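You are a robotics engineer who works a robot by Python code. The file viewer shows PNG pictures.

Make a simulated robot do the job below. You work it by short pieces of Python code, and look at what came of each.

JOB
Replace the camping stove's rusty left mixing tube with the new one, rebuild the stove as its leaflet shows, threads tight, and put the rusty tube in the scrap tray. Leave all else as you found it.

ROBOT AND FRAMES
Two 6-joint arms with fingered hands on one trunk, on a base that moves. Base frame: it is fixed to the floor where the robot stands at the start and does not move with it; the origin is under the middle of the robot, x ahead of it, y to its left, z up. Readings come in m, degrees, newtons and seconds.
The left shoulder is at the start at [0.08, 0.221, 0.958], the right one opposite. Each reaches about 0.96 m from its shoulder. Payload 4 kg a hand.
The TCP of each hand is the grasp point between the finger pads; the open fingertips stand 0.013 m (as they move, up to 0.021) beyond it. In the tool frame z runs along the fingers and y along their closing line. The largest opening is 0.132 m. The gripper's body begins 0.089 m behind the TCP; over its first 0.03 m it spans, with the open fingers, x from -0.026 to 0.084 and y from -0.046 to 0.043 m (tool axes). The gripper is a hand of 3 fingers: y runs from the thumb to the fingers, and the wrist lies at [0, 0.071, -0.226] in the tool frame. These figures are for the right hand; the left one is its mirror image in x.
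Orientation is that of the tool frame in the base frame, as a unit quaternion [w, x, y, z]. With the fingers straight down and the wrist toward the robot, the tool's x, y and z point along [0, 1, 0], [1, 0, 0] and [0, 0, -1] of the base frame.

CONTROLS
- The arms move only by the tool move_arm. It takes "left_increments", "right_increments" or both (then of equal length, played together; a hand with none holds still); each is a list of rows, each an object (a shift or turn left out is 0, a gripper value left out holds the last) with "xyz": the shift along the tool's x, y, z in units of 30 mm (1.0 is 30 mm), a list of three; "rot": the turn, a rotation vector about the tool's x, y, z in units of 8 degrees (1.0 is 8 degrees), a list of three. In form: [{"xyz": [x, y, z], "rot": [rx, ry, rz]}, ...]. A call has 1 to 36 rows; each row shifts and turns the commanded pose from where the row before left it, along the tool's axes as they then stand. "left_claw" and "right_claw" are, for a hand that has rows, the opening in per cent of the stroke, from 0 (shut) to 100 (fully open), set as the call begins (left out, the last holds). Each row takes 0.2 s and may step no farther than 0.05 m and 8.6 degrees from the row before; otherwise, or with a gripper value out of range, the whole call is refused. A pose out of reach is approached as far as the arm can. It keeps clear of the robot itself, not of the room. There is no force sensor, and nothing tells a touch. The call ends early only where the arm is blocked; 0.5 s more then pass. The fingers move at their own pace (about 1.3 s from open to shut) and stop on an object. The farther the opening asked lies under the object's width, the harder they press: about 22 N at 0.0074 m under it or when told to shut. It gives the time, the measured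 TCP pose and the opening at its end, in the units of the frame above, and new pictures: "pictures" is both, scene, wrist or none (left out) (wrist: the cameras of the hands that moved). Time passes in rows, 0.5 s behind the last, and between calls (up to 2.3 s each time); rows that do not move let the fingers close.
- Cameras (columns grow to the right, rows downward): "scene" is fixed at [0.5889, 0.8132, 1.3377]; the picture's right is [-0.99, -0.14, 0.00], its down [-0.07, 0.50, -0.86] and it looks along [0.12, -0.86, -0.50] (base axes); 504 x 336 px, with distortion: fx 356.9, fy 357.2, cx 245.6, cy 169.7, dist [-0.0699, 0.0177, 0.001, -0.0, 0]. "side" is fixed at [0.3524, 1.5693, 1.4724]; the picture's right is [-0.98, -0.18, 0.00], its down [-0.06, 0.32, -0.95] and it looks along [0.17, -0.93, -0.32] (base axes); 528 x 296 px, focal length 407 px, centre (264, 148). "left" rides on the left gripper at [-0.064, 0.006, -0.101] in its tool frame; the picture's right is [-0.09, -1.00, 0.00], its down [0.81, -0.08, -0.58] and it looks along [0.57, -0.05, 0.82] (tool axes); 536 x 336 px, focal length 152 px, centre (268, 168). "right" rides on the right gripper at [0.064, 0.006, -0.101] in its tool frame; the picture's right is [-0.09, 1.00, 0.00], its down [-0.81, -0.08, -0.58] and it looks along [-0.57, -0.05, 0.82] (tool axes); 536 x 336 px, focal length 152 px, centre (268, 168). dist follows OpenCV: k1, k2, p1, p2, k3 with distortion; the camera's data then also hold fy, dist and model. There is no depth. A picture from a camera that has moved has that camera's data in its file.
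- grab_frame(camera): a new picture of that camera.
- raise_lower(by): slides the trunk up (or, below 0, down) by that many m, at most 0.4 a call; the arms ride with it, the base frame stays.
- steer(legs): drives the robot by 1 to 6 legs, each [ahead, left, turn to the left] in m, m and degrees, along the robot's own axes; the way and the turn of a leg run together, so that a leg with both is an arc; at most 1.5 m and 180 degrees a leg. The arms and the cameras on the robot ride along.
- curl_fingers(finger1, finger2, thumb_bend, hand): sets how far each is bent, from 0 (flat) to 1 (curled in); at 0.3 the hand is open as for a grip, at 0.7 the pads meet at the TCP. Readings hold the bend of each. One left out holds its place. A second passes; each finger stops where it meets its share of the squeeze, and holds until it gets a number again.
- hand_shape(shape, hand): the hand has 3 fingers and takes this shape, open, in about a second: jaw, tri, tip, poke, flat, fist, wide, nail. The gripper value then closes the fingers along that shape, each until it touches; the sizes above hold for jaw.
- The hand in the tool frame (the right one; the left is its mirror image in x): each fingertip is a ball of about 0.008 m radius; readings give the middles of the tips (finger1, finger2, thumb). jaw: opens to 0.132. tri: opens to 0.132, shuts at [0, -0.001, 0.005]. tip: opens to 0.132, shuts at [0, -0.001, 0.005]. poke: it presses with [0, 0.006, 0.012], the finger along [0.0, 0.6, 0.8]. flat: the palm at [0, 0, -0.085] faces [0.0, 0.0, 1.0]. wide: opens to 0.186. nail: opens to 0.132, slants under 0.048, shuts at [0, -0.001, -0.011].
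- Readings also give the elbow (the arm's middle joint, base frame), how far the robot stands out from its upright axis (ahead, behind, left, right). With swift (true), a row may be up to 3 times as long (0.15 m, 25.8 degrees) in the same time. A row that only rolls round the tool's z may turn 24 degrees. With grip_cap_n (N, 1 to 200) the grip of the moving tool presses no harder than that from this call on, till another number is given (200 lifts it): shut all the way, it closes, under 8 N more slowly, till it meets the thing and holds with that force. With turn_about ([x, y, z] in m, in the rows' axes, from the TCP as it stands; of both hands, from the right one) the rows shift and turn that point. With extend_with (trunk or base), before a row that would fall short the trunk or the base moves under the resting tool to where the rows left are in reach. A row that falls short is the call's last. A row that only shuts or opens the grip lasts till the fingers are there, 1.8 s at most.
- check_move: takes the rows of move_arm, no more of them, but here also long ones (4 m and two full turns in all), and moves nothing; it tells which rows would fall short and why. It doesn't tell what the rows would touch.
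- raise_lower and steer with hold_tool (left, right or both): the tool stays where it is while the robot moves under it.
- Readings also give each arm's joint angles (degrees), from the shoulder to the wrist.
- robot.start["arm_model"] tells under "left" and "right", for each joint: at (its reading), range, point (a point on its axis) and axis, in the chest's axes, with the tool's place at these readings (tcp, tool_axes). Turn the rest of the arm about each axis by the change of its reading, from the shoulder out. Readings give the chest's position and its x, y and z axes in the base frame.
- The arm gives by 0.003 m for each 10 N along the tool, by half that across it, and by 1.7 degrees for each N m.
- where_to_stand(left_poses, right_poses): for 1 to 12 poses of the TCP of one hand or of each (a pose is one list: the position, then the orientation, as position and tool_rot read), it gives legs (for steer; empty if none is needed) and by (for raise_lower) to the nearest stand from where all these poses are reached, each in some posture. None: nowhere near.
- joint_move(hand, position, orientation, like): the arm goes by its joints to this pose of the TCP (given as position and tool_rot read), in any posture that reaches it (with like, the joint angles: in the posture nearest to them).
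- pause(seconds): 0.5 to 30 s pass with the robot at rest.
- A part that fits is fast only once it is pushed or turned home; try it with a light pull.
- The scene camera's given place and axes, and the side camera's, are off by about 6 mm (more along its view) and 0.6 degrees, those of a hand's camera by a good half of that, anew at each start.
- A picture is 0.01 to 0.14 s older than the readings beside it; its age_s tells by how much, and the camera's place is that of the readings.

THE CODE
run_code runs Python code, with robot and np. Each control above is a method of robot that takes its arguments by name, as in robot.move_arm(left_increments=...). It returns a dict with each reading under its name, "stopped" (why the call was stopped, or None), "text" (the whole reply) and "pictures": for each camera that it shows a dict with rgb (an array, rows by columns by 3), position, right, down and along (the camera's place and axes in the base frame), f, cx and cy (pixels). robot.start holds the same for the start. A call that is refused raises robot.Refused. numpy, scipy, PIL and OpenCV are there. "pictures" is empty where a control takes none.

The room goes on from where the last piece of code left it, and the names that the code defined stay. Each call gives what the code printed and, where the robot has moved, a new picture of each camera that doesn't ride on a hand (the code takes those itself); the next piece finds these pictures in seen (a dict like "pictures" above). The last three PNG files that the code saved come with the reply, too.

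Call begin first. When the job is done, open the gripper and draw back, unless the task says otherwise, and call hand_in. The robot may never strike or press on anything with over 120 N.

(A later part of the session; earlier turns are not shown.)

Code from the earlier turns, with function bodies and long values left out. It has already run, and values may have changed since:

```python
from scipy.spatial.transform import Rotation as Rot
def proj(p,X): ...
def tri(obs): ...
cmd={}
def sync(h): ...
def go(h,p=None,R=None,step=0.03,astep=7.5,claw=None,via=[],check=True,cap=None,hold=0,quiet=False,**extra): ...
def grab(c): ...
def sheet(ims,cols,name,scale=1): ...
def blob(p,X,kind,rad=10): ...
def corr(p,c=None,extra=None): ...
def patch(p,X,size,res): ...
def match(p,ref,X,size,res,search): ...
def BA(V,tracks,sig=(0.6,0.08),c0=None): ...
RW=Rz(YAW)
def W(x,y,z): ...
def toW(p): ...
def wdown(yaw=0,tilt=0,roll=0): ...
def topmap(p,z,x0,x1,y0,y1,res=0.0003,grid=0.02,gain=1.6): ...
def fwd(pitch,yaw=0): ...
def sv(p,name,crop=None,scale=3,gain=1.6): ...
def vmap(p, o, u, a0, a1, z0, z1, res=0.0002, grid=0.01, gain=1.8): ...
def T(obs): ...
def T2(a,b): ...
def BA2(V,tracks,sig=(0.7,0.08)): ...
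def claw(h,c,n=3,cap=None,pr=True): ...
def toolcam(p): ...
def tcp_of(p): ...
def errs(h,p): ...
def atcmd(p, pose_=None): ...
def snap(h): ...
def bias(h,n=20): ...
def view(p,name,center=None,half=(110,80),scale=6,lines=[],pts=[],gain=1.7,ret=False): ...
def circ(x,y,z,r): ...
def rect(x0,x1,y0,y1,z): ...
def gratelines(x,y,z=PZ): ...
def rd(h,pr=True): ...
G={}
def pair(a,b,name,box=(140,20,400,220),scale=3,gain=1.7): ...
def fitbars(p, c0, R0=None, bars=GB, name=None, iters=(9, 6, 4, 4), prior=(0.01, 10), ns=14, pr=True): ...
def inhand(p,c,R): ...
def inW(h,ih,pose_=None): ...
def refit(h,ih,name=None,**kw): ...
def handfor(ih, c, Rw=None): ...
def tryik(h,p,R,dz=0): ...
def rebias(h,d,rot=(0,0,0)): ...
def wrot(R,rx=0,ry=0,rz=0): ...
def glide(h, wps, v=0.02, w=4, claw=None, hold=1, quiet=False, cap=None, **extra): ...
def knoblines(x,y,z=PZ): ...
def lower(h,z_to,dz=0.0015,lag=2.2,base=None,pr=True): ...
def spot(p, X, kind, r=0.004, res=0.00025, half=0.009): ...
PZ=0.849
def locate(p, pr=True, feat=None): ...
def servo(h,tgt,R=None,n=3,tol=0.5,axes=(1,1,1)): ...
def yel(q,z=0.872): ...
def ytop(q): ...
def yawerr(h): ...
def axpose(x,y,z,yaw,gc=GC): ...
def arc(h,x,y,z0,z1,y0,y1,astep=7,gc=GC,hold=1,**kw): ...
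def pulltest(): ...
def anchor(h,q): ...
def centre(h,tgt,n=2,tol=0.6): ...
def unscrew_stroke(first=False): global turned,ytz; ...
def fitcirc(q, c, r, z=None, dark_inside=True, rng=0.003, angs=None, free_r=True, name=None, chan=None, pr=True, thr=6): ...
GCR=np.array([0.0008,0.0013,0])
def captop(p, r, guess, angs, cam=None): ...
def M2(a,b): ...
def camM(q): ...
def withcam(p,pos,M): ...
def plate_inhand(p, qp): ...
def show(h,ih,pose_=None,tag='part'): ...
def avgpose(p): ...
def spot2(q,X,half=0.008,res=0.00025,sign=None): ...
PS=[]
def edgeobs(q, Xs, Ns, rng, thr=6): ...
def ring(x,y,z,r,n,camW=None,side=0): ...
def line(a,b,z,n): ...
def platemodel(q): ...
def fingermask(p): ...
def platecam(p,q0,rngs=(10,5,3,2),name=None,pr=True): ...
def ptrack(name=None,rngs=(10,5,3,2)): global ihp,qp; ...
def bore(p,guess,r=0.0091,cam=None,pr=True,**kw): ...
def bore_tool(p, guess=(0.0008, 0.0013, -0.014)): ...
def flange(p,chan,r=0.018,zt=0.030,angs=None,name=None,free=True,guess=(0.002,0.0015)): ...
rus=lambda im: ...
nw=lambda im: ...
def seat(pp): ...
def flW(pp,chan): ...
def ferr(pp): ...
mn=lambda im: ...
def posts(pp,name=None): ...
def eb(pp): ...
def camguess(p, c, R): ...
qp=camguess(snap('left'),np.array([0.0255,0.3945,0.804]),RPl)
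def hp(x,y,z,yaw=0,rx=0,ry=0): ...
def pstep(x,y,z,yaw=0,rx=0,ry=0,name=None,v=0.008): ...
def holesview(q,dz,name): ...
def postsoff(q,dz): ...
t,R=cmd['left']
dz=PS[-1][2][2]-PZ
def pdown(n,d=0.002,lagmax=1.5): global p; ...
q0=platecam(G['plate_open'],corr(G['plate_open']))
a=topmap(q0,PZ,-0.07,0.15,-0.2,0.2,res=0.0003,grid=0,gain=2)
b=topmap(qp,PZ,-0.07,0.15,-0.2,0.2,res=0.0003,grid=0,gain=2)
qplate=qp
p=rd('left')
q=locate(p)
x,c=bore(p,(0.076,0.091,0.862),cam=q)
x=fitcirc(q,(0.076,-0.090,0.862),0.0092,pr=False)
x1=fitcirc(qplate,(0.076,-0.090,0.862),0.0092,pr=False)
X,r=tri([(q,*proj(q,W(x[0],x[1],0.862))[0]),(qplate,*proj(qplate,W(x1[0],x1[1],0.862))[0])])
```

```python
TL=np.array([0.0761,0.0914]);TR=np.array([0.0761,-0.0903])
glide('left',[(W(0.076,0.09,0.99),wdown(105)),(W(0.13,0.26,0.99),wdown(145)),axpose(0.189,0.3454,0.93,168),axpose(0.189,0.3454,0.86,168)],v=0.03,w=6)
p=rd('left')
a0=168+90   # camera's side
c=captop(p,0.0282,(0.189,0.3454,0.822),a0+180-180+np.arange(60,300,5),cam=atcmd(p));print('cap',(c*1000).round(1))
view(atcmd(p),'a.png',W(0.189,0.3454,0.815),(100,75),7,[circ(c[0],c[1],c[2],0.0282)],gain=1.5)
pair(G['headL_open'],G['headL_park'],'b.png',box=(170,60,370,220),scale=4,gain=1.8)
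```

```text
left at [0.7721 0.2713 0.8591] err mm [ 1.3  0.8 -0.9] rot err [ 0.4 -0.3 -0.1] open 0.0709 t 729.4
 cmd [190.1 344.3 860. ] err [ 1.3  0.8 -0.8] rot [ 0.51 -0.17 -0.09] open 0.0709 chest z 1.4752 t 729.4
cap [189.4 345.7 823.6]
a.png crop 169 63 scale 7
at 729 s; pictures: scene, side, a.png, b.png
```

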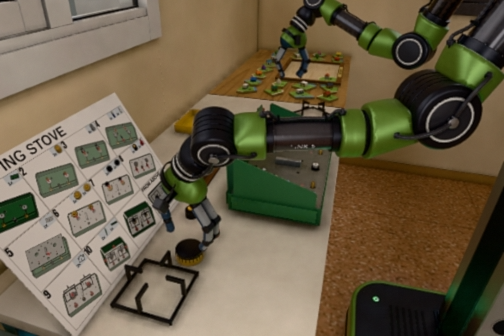

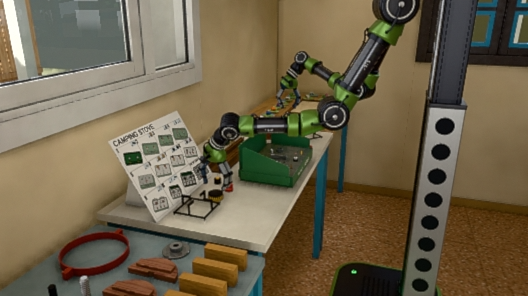

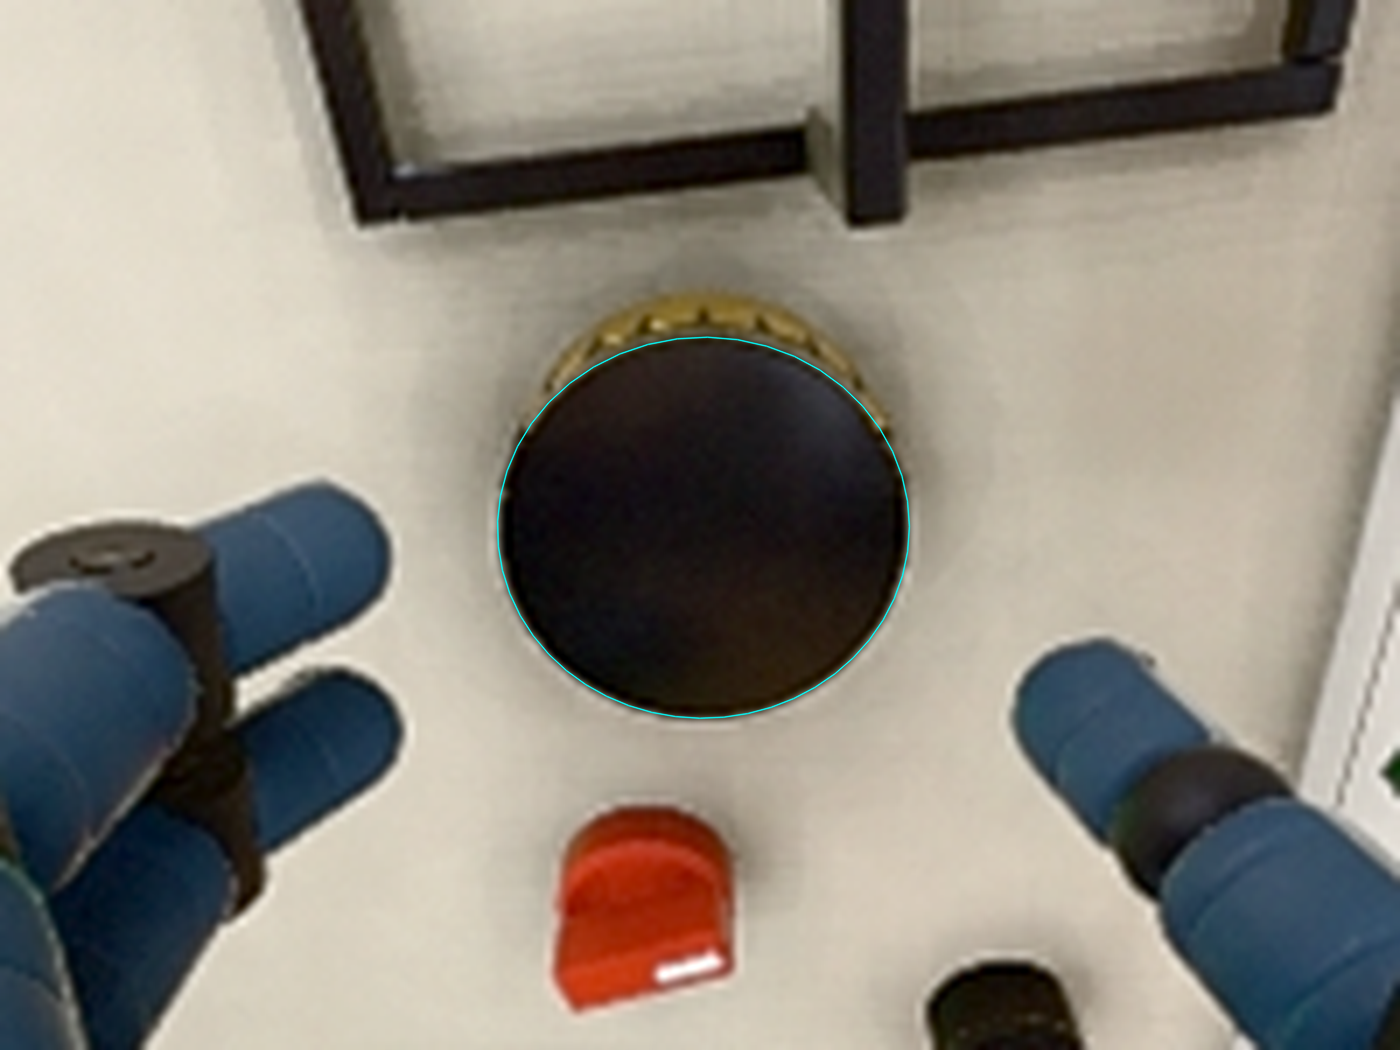

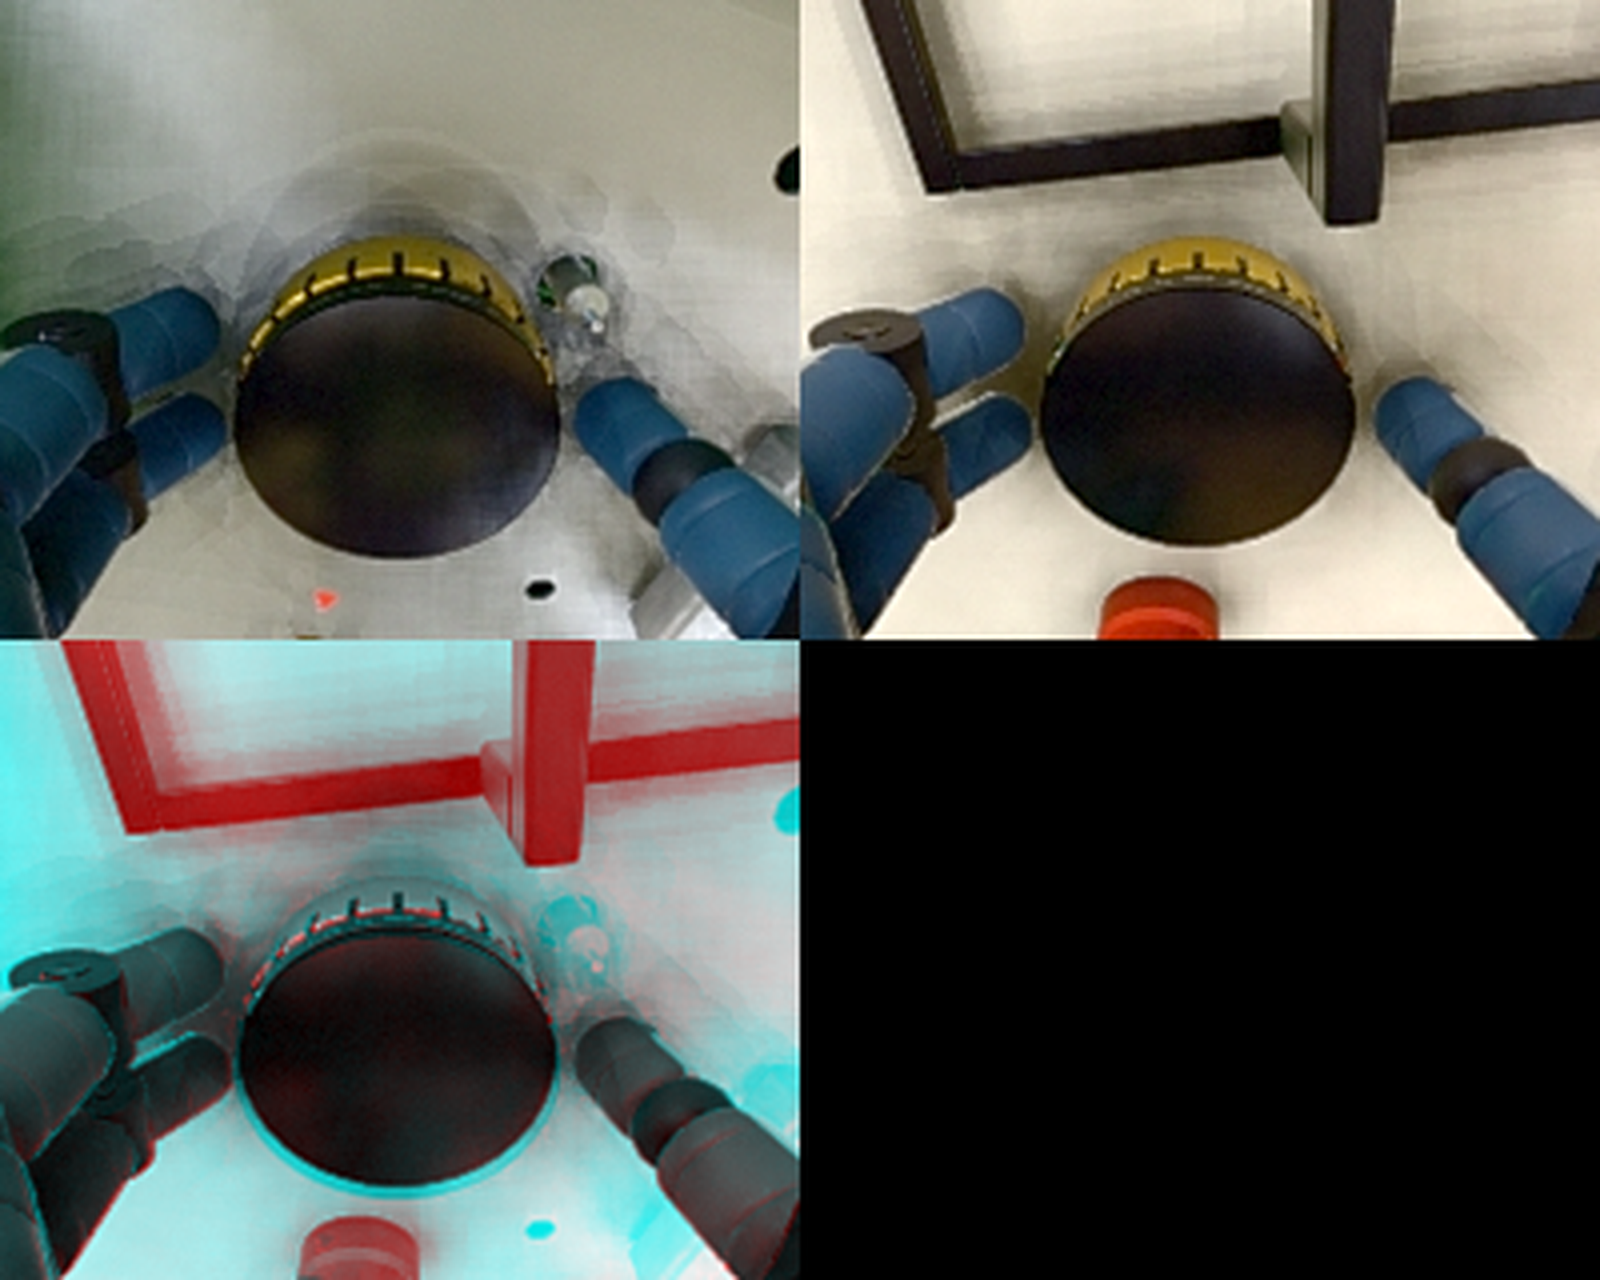

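```python
def cap_tool(p,r,zt):
    t,R=p['cmd'];g=toW(t+R@np.array([-0.0008 if p['cam']=='left' else 0.0008,0.001,zt]))
    cd=toW(atcmd(p)['position'])-g;a0=np.degrees(np.arctan2(cd[1],cd[0]))
    x=fitcirc(atcmd(p),g,r,angs=a0+np.arange(70,291,5),pr=False,rng=0.004)
    c=captop(p,r,(x[0],x[1],g[2]),a0+np.arange(70,291,5),cam=atcmd(p))
    return (R.T@(W(x[0],x[1],g[2])-t)*1000).round(1),round(x[2]*1000,2),(R.T@(W(*c)-t)*1000).round(1)
print('ref open',cap_tool(G['headL_open'],0.0282,-0.013),'ref closed',cap_tool(G['headL0'],0.0282,-0.0135))
go('left',*axpose(0.1894,0.3455,0.826,168),step=0.012,hold=1,quiet=True)
p=rd('left');print(cap_tool(p,0.0282,0.003))
go('left',*axpose(0.1894,0.3455,0.8148,168),step=0.006,hold=1,quiet=True,check=False)
p=rd('left');print(cap_tool(p,0.0282,-0.008))
sv(p,'a.png',crop=(170,60,370,220),scale=6)
```

```text
ref open (array([ -1.2,   1.3, -13. ]), np.float64(28.18), array([ -1.3,   1.3, -13. ])) ref closed (array([ -0.5,   1.6, -13.5]), np.float64(28.21), array([ -0.4,   1.5, -13.5]))
 cmd [190.5 344.4 826. ] err [-0.8 -0.2 -0.5] rot [ 0.45 -0.24 -0.13] open 0.0709 chest z 1.4752 t 730.6
(array([-2.3,  0.6,  3. ]), np.float64(28.42), array([-2.8,  0.7,  2.2]))
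 cmd [190.5 344.4 814.8] err [-0.6  0.2 -0.1] rot [ 0.43 -0.06  0.05] open 0.0709 chest z 1.4753 t 731.5
(array([-1.8,  0.9, -8. ]), np.float64(28.46), array([-2.4,  1. , -8.8]))
at 732 s; pictures: scene, side, a.png
```

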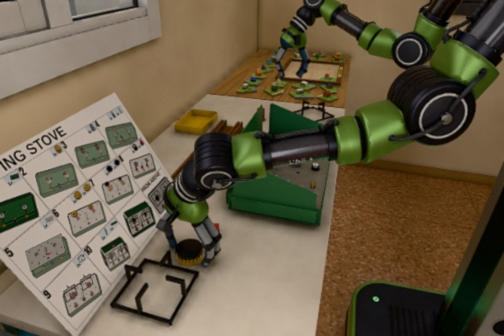

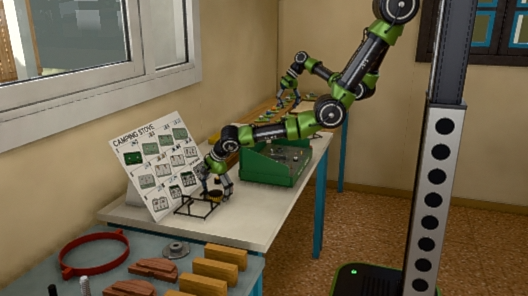

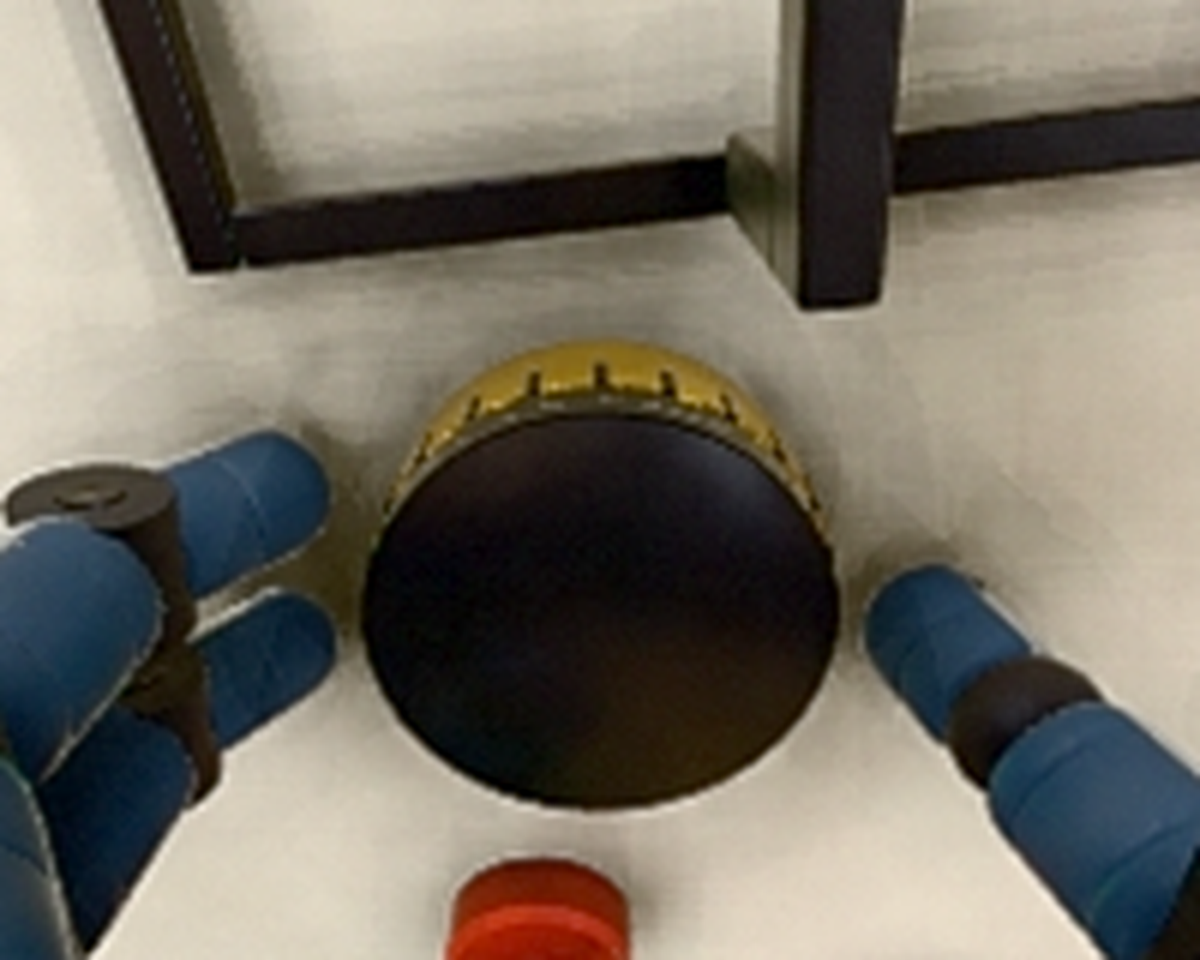

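```python
t,R=cmd['left'];go('left',t+R@np.array([-0.0013,-0.0002,0.0003]),hold=1,quiet=True,check=False)
p=rd('left');print(cap_tool(p,0.0282,-0.008))
claw('left',0,3)
p0=rd('left');print(cap_tool(p0,0.0282,-0.008))
go('left',cmd['left'][0]+[0,0,0.015],step=0.005,hold=1,quiet=True,check=False)
p=rd('left');print(cap_tool(p,0.0282,-0.008))
pair(p0,p,'a.png',box=(170,60,370,220),scale=4,gain=1.5)
```

```text
cmd [191.  345.7 814.5] err [ 0.4 -0.3 -0.1] rot [ 0.46  0.03 -0.02] open 0.071 chest z 1.4752 t 732.2
(array([-0.7,  1.3, -8. ]), np.float64(28.47), array([-1.3,  1.4, -8.9]))
left claw 0 open 0.0505 tips [[-12.0, 35.3, 4.7], [12.1, 33.6, 5.1], [0.8, -31.0, 2.5]] bend [0.54, 0.54, 0.55] t 733.8
 cmd [191.  345.7 814.5] err [0.7 0.3 0.8] rot [ 0.23  0.1  -0.07] open 0.0505 chest z 1.4752 t 733.8
(array([ 0.8,  3. , -8. ]), np.float64(28.59), array([-0.1,  3. , -9.2]))
 cmd [191.  345.7 829.5] err [-0.4  0.3 -0.5] rot [-0.01 -0.02 -0.09] open 0.0505 chest z 1.4752 t 735.0
(array([ 0.7,  2.8, -8. ]), np.float64(28.58), array([-0.2,  2.9, -9.2]))
at 735 s; pictures: scene, side, a.png
```

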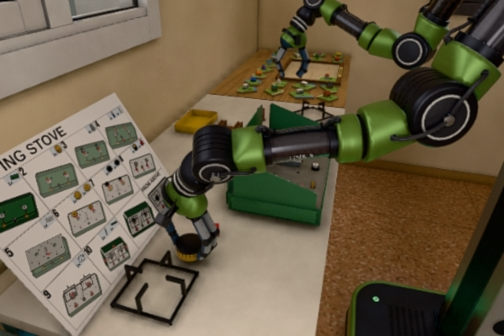

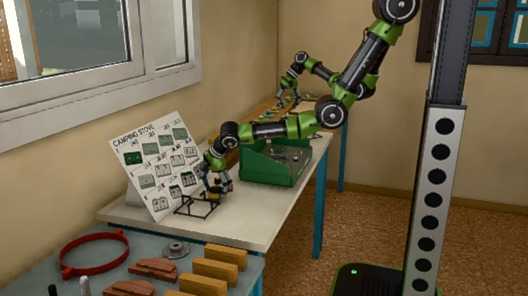

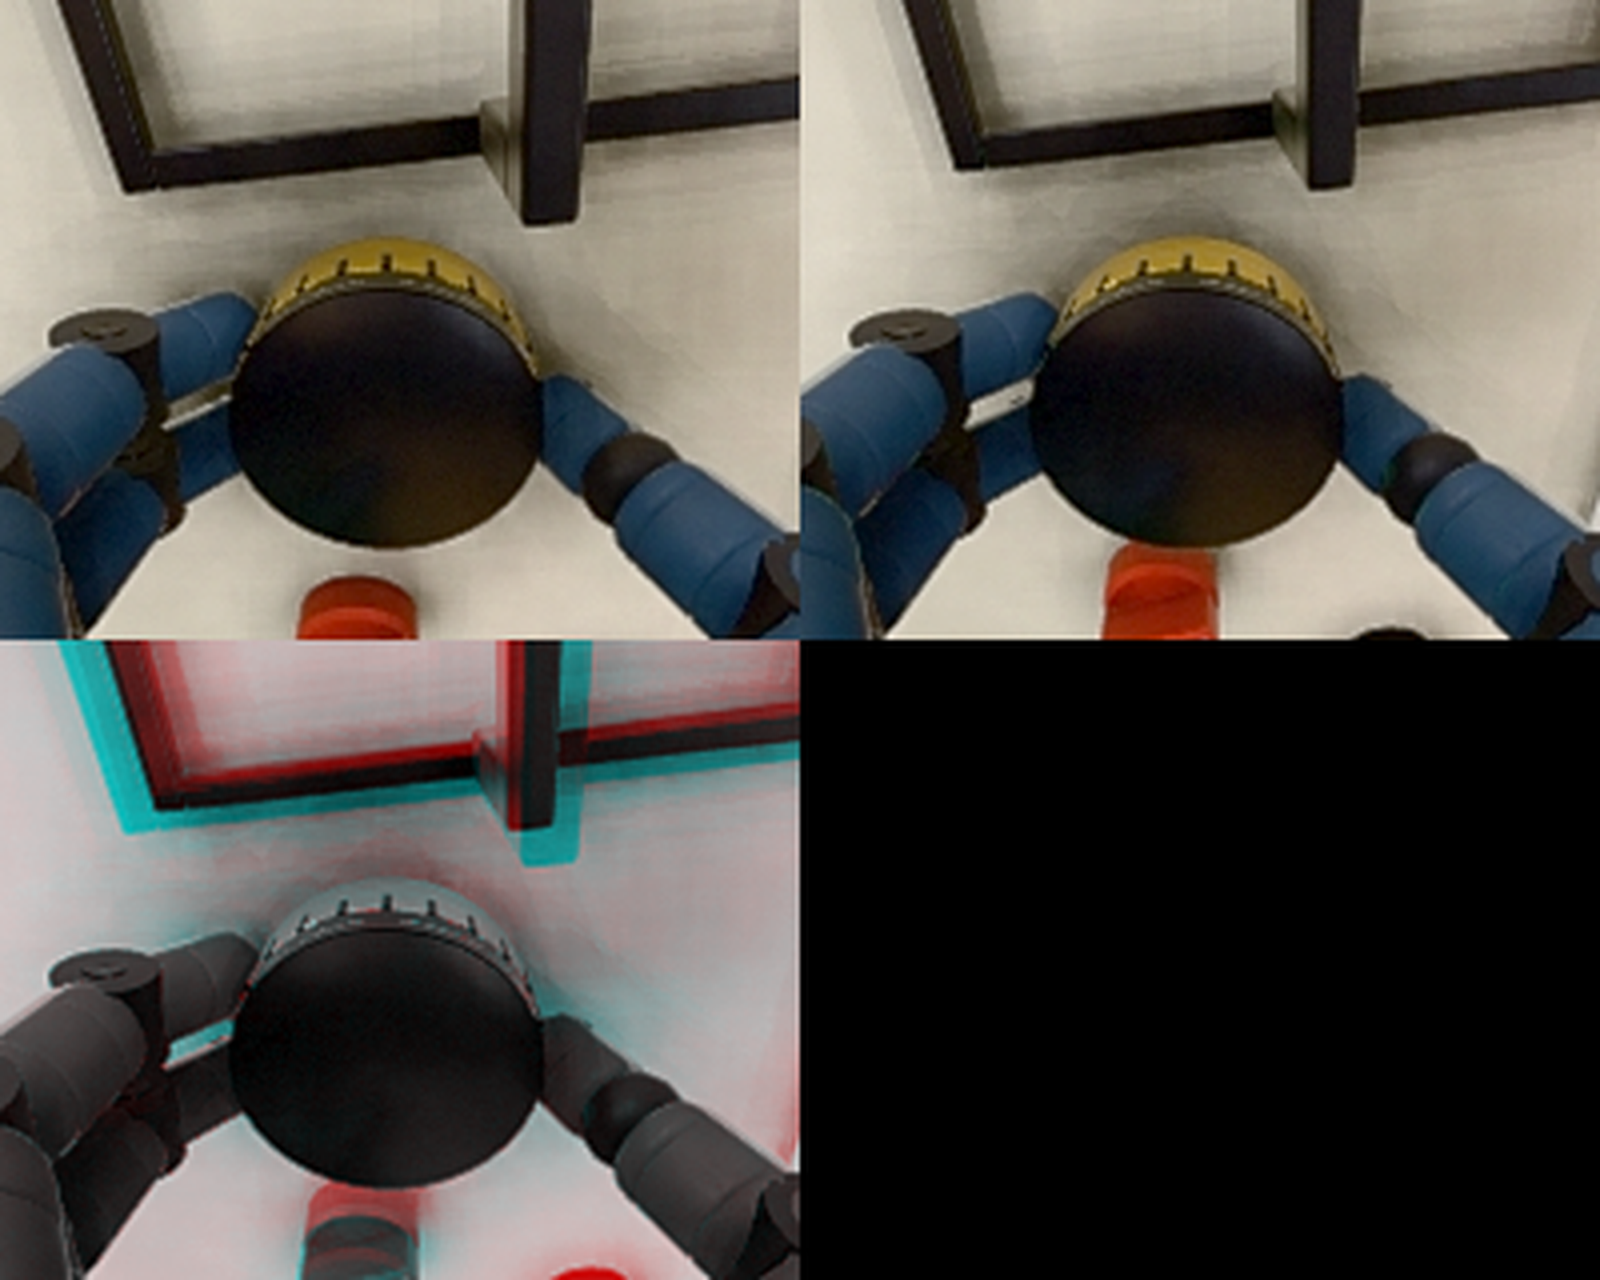

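```python
gch=np.array([-0.0002,0.0029,0])
glide('left',[(cmd['left'][0]+[0,0,0.08],None),axpose(0.16,0.32,0.99,160,gch),axpose(0.11,0.2,1.0,130,gch),axpose(*TL,0.99,100,gch),axpose(*TL,0.89,100,gch)],v=0.02,w=4)
def headpos(h,r,zt,name=None,pr=True):
    p=rd(h,pr);q=locate(p,False);t,R=q['tcp'];g=toW(t+R@np.array([0,0.002,zt]))
    cd=toW(q['position'])-g;a0=np.degrees(np.arctan2(cd[1],cd[0]))
    c=captop(p,r,g,a0+np.arange(70,291,5),cam=q)
    x=fitcirc(q,(c[0],c[1],g[2]),r,angs=a0+np.arange(70,291,5),pr=False)
    try: b=fitcirc(q,(c[0],c[1],g[2]-0.022),r,angs=a0+np.arange(-45,46,3),pr=False,free_r=False,dark_inside=False,chan=lambda im:im[...,0]-im[...,2],name=name,thr=4)
    except Exception: b=np.zeros(3)
    print('   n',q['n'],'tcp',(toW(t)*1000).round(1),'cap by size',(c*1000).round(1),'on plane',(x*1000).round(1),'brass',(b[:2]*1000).round(1))
    return p,q,c,x,b
p,q,c,x,b=headpos('left',0.0282,-0.0092,'a.png')
# the same on the picture from before removal
def headpos_ref(p,r,zt):
    q=locate(p,False);t,R=q['tcp'];g=toW(t+R@np.array([0,0.002,zt]));cd=toW(q['position'])-g;a0=np.degrees(np.arctan2(cd[1],cd[0]))
    c=captop(p,r,g,a0+np.arange(70,291,5),cam=q);b=fitcirc(q,(c[0],c[1],0.856),r,angs=a0+np.arange(-45,46,3),pr=False,free_r=False,dark_inside=False,chan=lambda im:im[...,0]-im[...,2],thr=4)
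    print('   ref n',q['n'],'tcp',(toW(t)*1000).round(1),'cap',(c*1000).round(1),'brass',(b[:2]*1000).round(1))
headpos_ref(G['headL_open'],0.0282,-0.013);headpos_ref(G['headL0'],0.0282,-0.0135)
```

```text
left at [0.6218 0.0325 0.8895] err mm [ 0.1 -1.1 -0.5] rot err [ 0.1  0.  -0.2] open 0.0504 t 741.8
 cmd [ 76.4  88.5 890. ] err [-0.2 -0.8 -0.4] rot [ 0.14  0.03 -0.17] open 0.0504 chest z 1.4743 t 741.8
a.png crop 197 98 scale 10
   n 6 tcp [ 75.5  88.4 889.9] cap by size [ 74.9  91.1 898.8] on plane [75.1 91.2 28.2] brass [76.1 91.3]
   ref n 6 tcp [ 75.   90.8 862. ] cap [ 76.5  90.4 877.5] brass [78.1 90.8]
   ref n 6 tcp [ 74.9  91.  861.4] cap [ 75.8  90.8 877.6] brass [77.6 91.3]
at 742 s; pictures: scene, side, a.png
```

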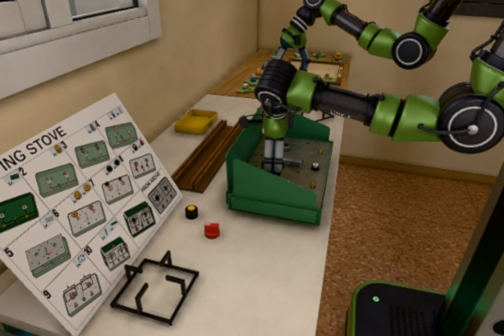

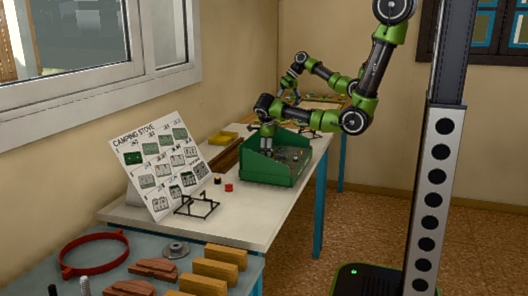

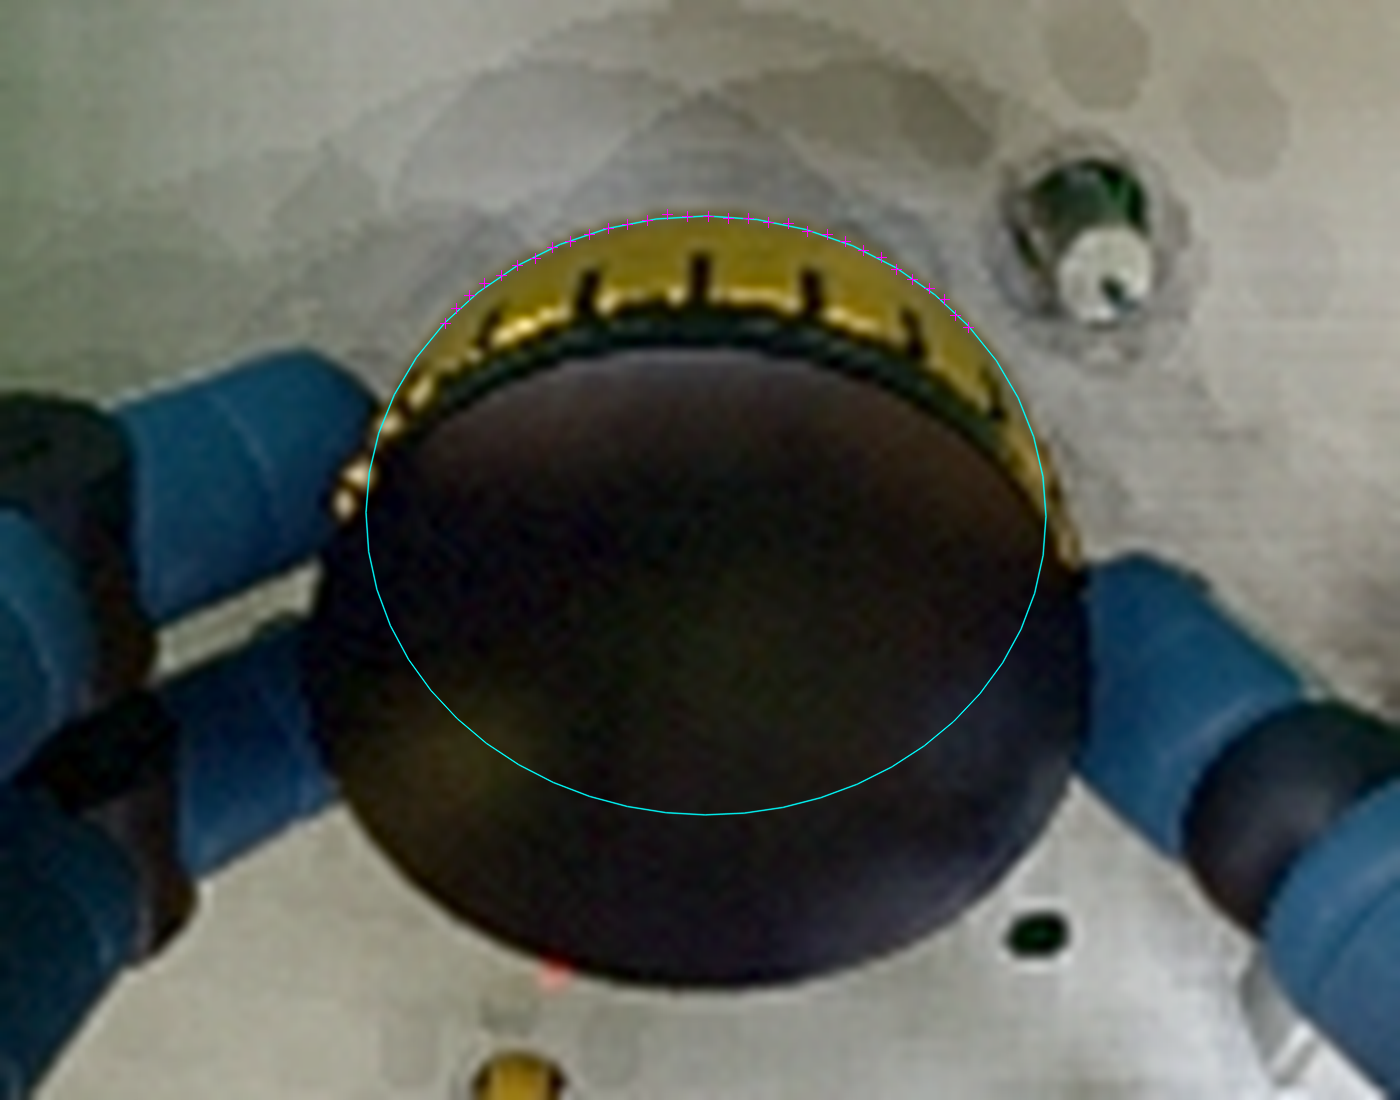

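```python
def headerr(c,b,T_): return ((T_+[-0.0002,-0.0002]-c[:2])+(T_+[0.0014,0.0002]-b[:2]))/2
e=headerr(c,b,TL);print(e*1000)
go('left',cmd['left'][0]+RW@np.r_[e,-0.011],step=0.005,hold=1,quiet=True,check=False)
for i in range(3):
    p,q,c,x,b=headpos('left',0.0282,-0.009);e=headerr(c,b,TL);print('  e',(e*1000).round(1))
    if np.abs(e).max()<0.0005: break
    go('left',cmd['left'][0]+RW@np.r_[e*0.8,0],hold=1,quiet=True,check=False)
for i in range(9):
    go('left',cmd['left'][0]-[0,0,0.0015],hold=1,quiet=True,check=False)
    p,q,c,x,b=headpos('left',0.0282,-0.009)
    lag=(toW(q['tcp'][0])[2]-toW(cmd['left'][0])[2])*1000;print('   lag',round(lag,1))
    if lag>1.8: break
sv(p,'a.png',crop=(150,40,390,220),scale=5,gain=2)
```

```text
[1.2028 0.2264]
 cmd [ 77.6  88.7 879. ] err [ 1.4 -0.1 -1.7] rot [ 0.11  0.06 -0.17] open 0.0504 chest z 1.4743 t 742.9
   n 7 tcp [ 77.8  88.8 877.4] cap by size [ 77.3  91.5 886.4] on plane [77.3 91.5 28.2] brass [78.5 91.6]
  e [-1.2 -0.2]
 cmd [ 76.6  88.6 879. ] err [ 1.1  0.1 -1.4] rot [ 0.12  0.01 -0.14] open 0.0504 chest z 1.4743 t 743.5
   n 7 tcp [ 76.7  88.5 877.9] cap by size [ 76.2  91.2 886.8] on plane [76.2 91.2 28.2] brass [77.4 91.4]
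  e [-0.1  0.1]
 cmd [ 76.6  88.6 877.5] err [ 0.  -0.4 -0.7] rot [ 0.15  0.01 -0.19] open 0.0504 chest z 1.4743 t 743.9
   n 7 tcp [ 76.3  88.5 876.6] cap by size [ 76.   91.2 885.7] on plane [75.9 91.2 28.2] brass [77.  91.4]
   lag -0.9
 cmd [ 76.6  88.6 876. ] err [ 0.1 -0.8 -0.8] rot [ 0.1  -0.01 -0.2 ] open 0.0504 chest z 1.4743 t 744.4
   n 5 tcp [ 76.   87.9 874.9] cap by size [ 75.4  90.5 883.7] on plane [75.5 90.6 28.2] brass [76.6 90.9]
   lag -1.1
 cmd [ 76.6  88.6 874.5] err [ 0.8 -1.2 -0.1] rot [ 0.11  0.01 -0.19] open 0.0504 chest z 1.4743 t 744.9
   n 6 tcp [ 76.7  88.2 873.5] cap by size [ 76.3  90.9 882.6] on plane [76.2 90.9 28.2] brass [77.4 91. ]
   lag -1.0
 cmd [ 76.6  88.6 873. ] err [ 0.5 -0.6 -2. ] rot [ 0.1  -0.03 -0.17] open 0.0504 chest z 1.4743 t 745.7
   n 5 tcp [ 76.5  88.5 871.5] cap by size [ 76.   91.1 880.5] on plane [76.2 91.2 28.3] brass [77.2 91.3]
   lag -1.5
 cmd [ 76.6  88.6 871.5] err [ 0.8 -0.6 -2.2] rot [ 0.16 -0.03 -0.22] open 0.0504 chest z 1.4743 t 746.5
   n 6 tcp [ 76.4  88.  870.1] cap by size [ 75.7  90.6 879. ] on plane [75.9 90.6 28.2] brass [77.1 90.8]
   lag -1.4
 cmd [ 76.6  88.6 870. ] err [ 1.1 -0.3 -1. ] rot [ 0.12 -0.01 -0.13] open 0.0497 chest z 1.4743 t 747.0
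   n 6 tcp [ 76.1  88.3 869. ] cap by size [ 76.4  89.8 878.6] on plane [76.  89.7 28.4] brass [77.  89.9]
   lag -1.0
 cmd [ 76.6  88.6 868.5] err [ 0.  -0.6 -0.7] rot [ 0.14 -0.02 -0.19] open 0.0498 chest z 1.4743 t 747.6
   n 6 tcp [ 75.9  88.4 868. ] cap by size [ 76.1  90.  877.6] on plane [75.7 89.9 28.4] brass [76.8 90.1]
   lag -0.5
 cmd [ 76.6  88.6 867. ] err [ 0.3 -0.7  0.5] rot [ 0.05 -0.02 -0.2 ] open 0.0499 chest z 1.4767 t 748.1
   n 6 tcp [ 76.1  88.4 867.7] cap by size [ 76.   90.  877.4] on plane [75.6 89.9 28.5] brass [76.8 90.1]
   lag 0.7
 cmd [ 76.6  88.6 865.5] err [ 0.2 -0.6  1.5] rot [ 0.04 -0.1  -0.2 ] open 0.0498 chest z 1.4767 t 748.6
   n 6 tcp [ 76.1  88.3 867.5] cap by size [ 76.2  90.  877.6] on plane [75.5 89.8 28.5] brass [76.7 90.1]
   lag 2.0
at 749 s; pictures: scene, side, a.png
```

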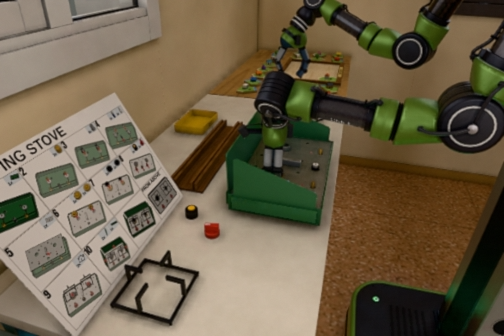

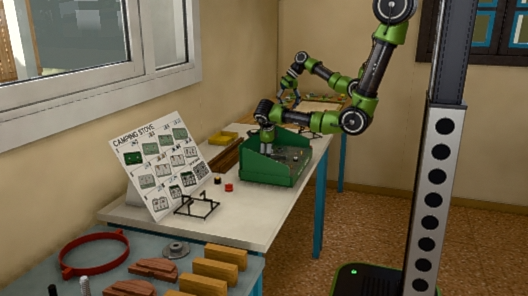

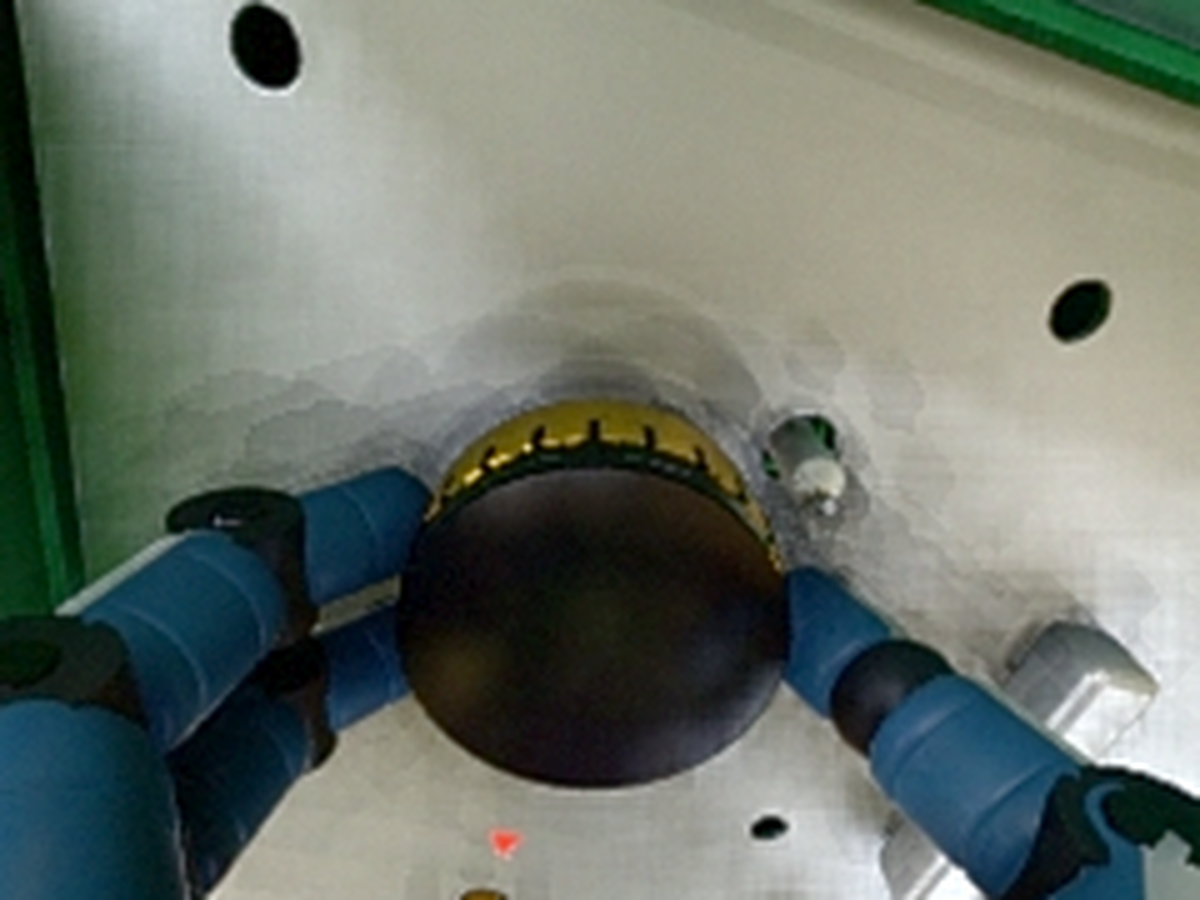

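```python
go('left',cmd['left'][0]+[0,0,0.003],hold=1,quiet=True,check=False)
claw('left',54,3,pr=False)
p,q,c,x,b=headpos('left',0.0282,-0.009)
go('left',cmd['left'][0]+[0,0,0.04],step=0.012,hold=1,quiet=True,check=False)
p,q,c,x,b=headpos('left',0.0282,0.031);G['headL_back']=p
sv(p,'a.png',gain=2)
glide('left',[(W(0.076,0.09,0.99),wdown(105)),(W(0.15,0.27,0.99),wdown(125))],v=0.03,w=6)
glide('right',[axpose(0.0646,-0.3123,0.93,-110,GCR),axpose(0.0646,-0.3123,0.86,-110,GCR)],v=0.025,w=6,claw=45)
p=rd('right');print(cap_tool(p,0.022,0.038))
sv(p,'b.png',gain=1.4)
```

```text
cmd [ 76.6  88.6 868.5] err [-0.6 -0.4 -0.9] rot [ 0.14  0.02 -0.2 ] open 0.0709 chest z 1.4766 t 750.7
   n 6 tcp [ 75.8  88.5 867.8] cap by size [ 76.2  90.  877.7] on plane [75.6 89.8 28.5] brass [76.7 90.1]
 cmd [ 76.6  88.6 908.5] err [-0.3 -1.2 -1.8] rot [ 0.15 -0.01 -0.19] open 0.0709 chest z 1.4766 t 752.0
   n 6 tcp [ 75.3  88.  906.5] cap by size [ 75.9  90.  876.9] on plane [75.2 89.9 28.6] brass [76.4 89.7]
left at [0.7195 0.2013 0.9899] err mm [-1.  -1.4 -0.1] rot err [ 0.1 -0.1 -0.2] open 0.0709 t 755.1
right at [ 0.5541 -0.3609  0.8604] err mm [ 1.6 -1.   0.4] rot err [ 0.4  0.1 -0. ] open 0.0592 t 758.5
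 cmd [  64.3 -310.8  860. ] err [ 1.4 -0.8  1.1] rot [ 0.32  0.23 -0.05] open 0.0592 chest z 1.4741 t 758.5
(array([ 1.3,  1. , 38. ]), np.float64(21.63), array([ 0.3,  0.9, 40.3]))
at 758 s; pictures: scene, side, a.png, b.png
```

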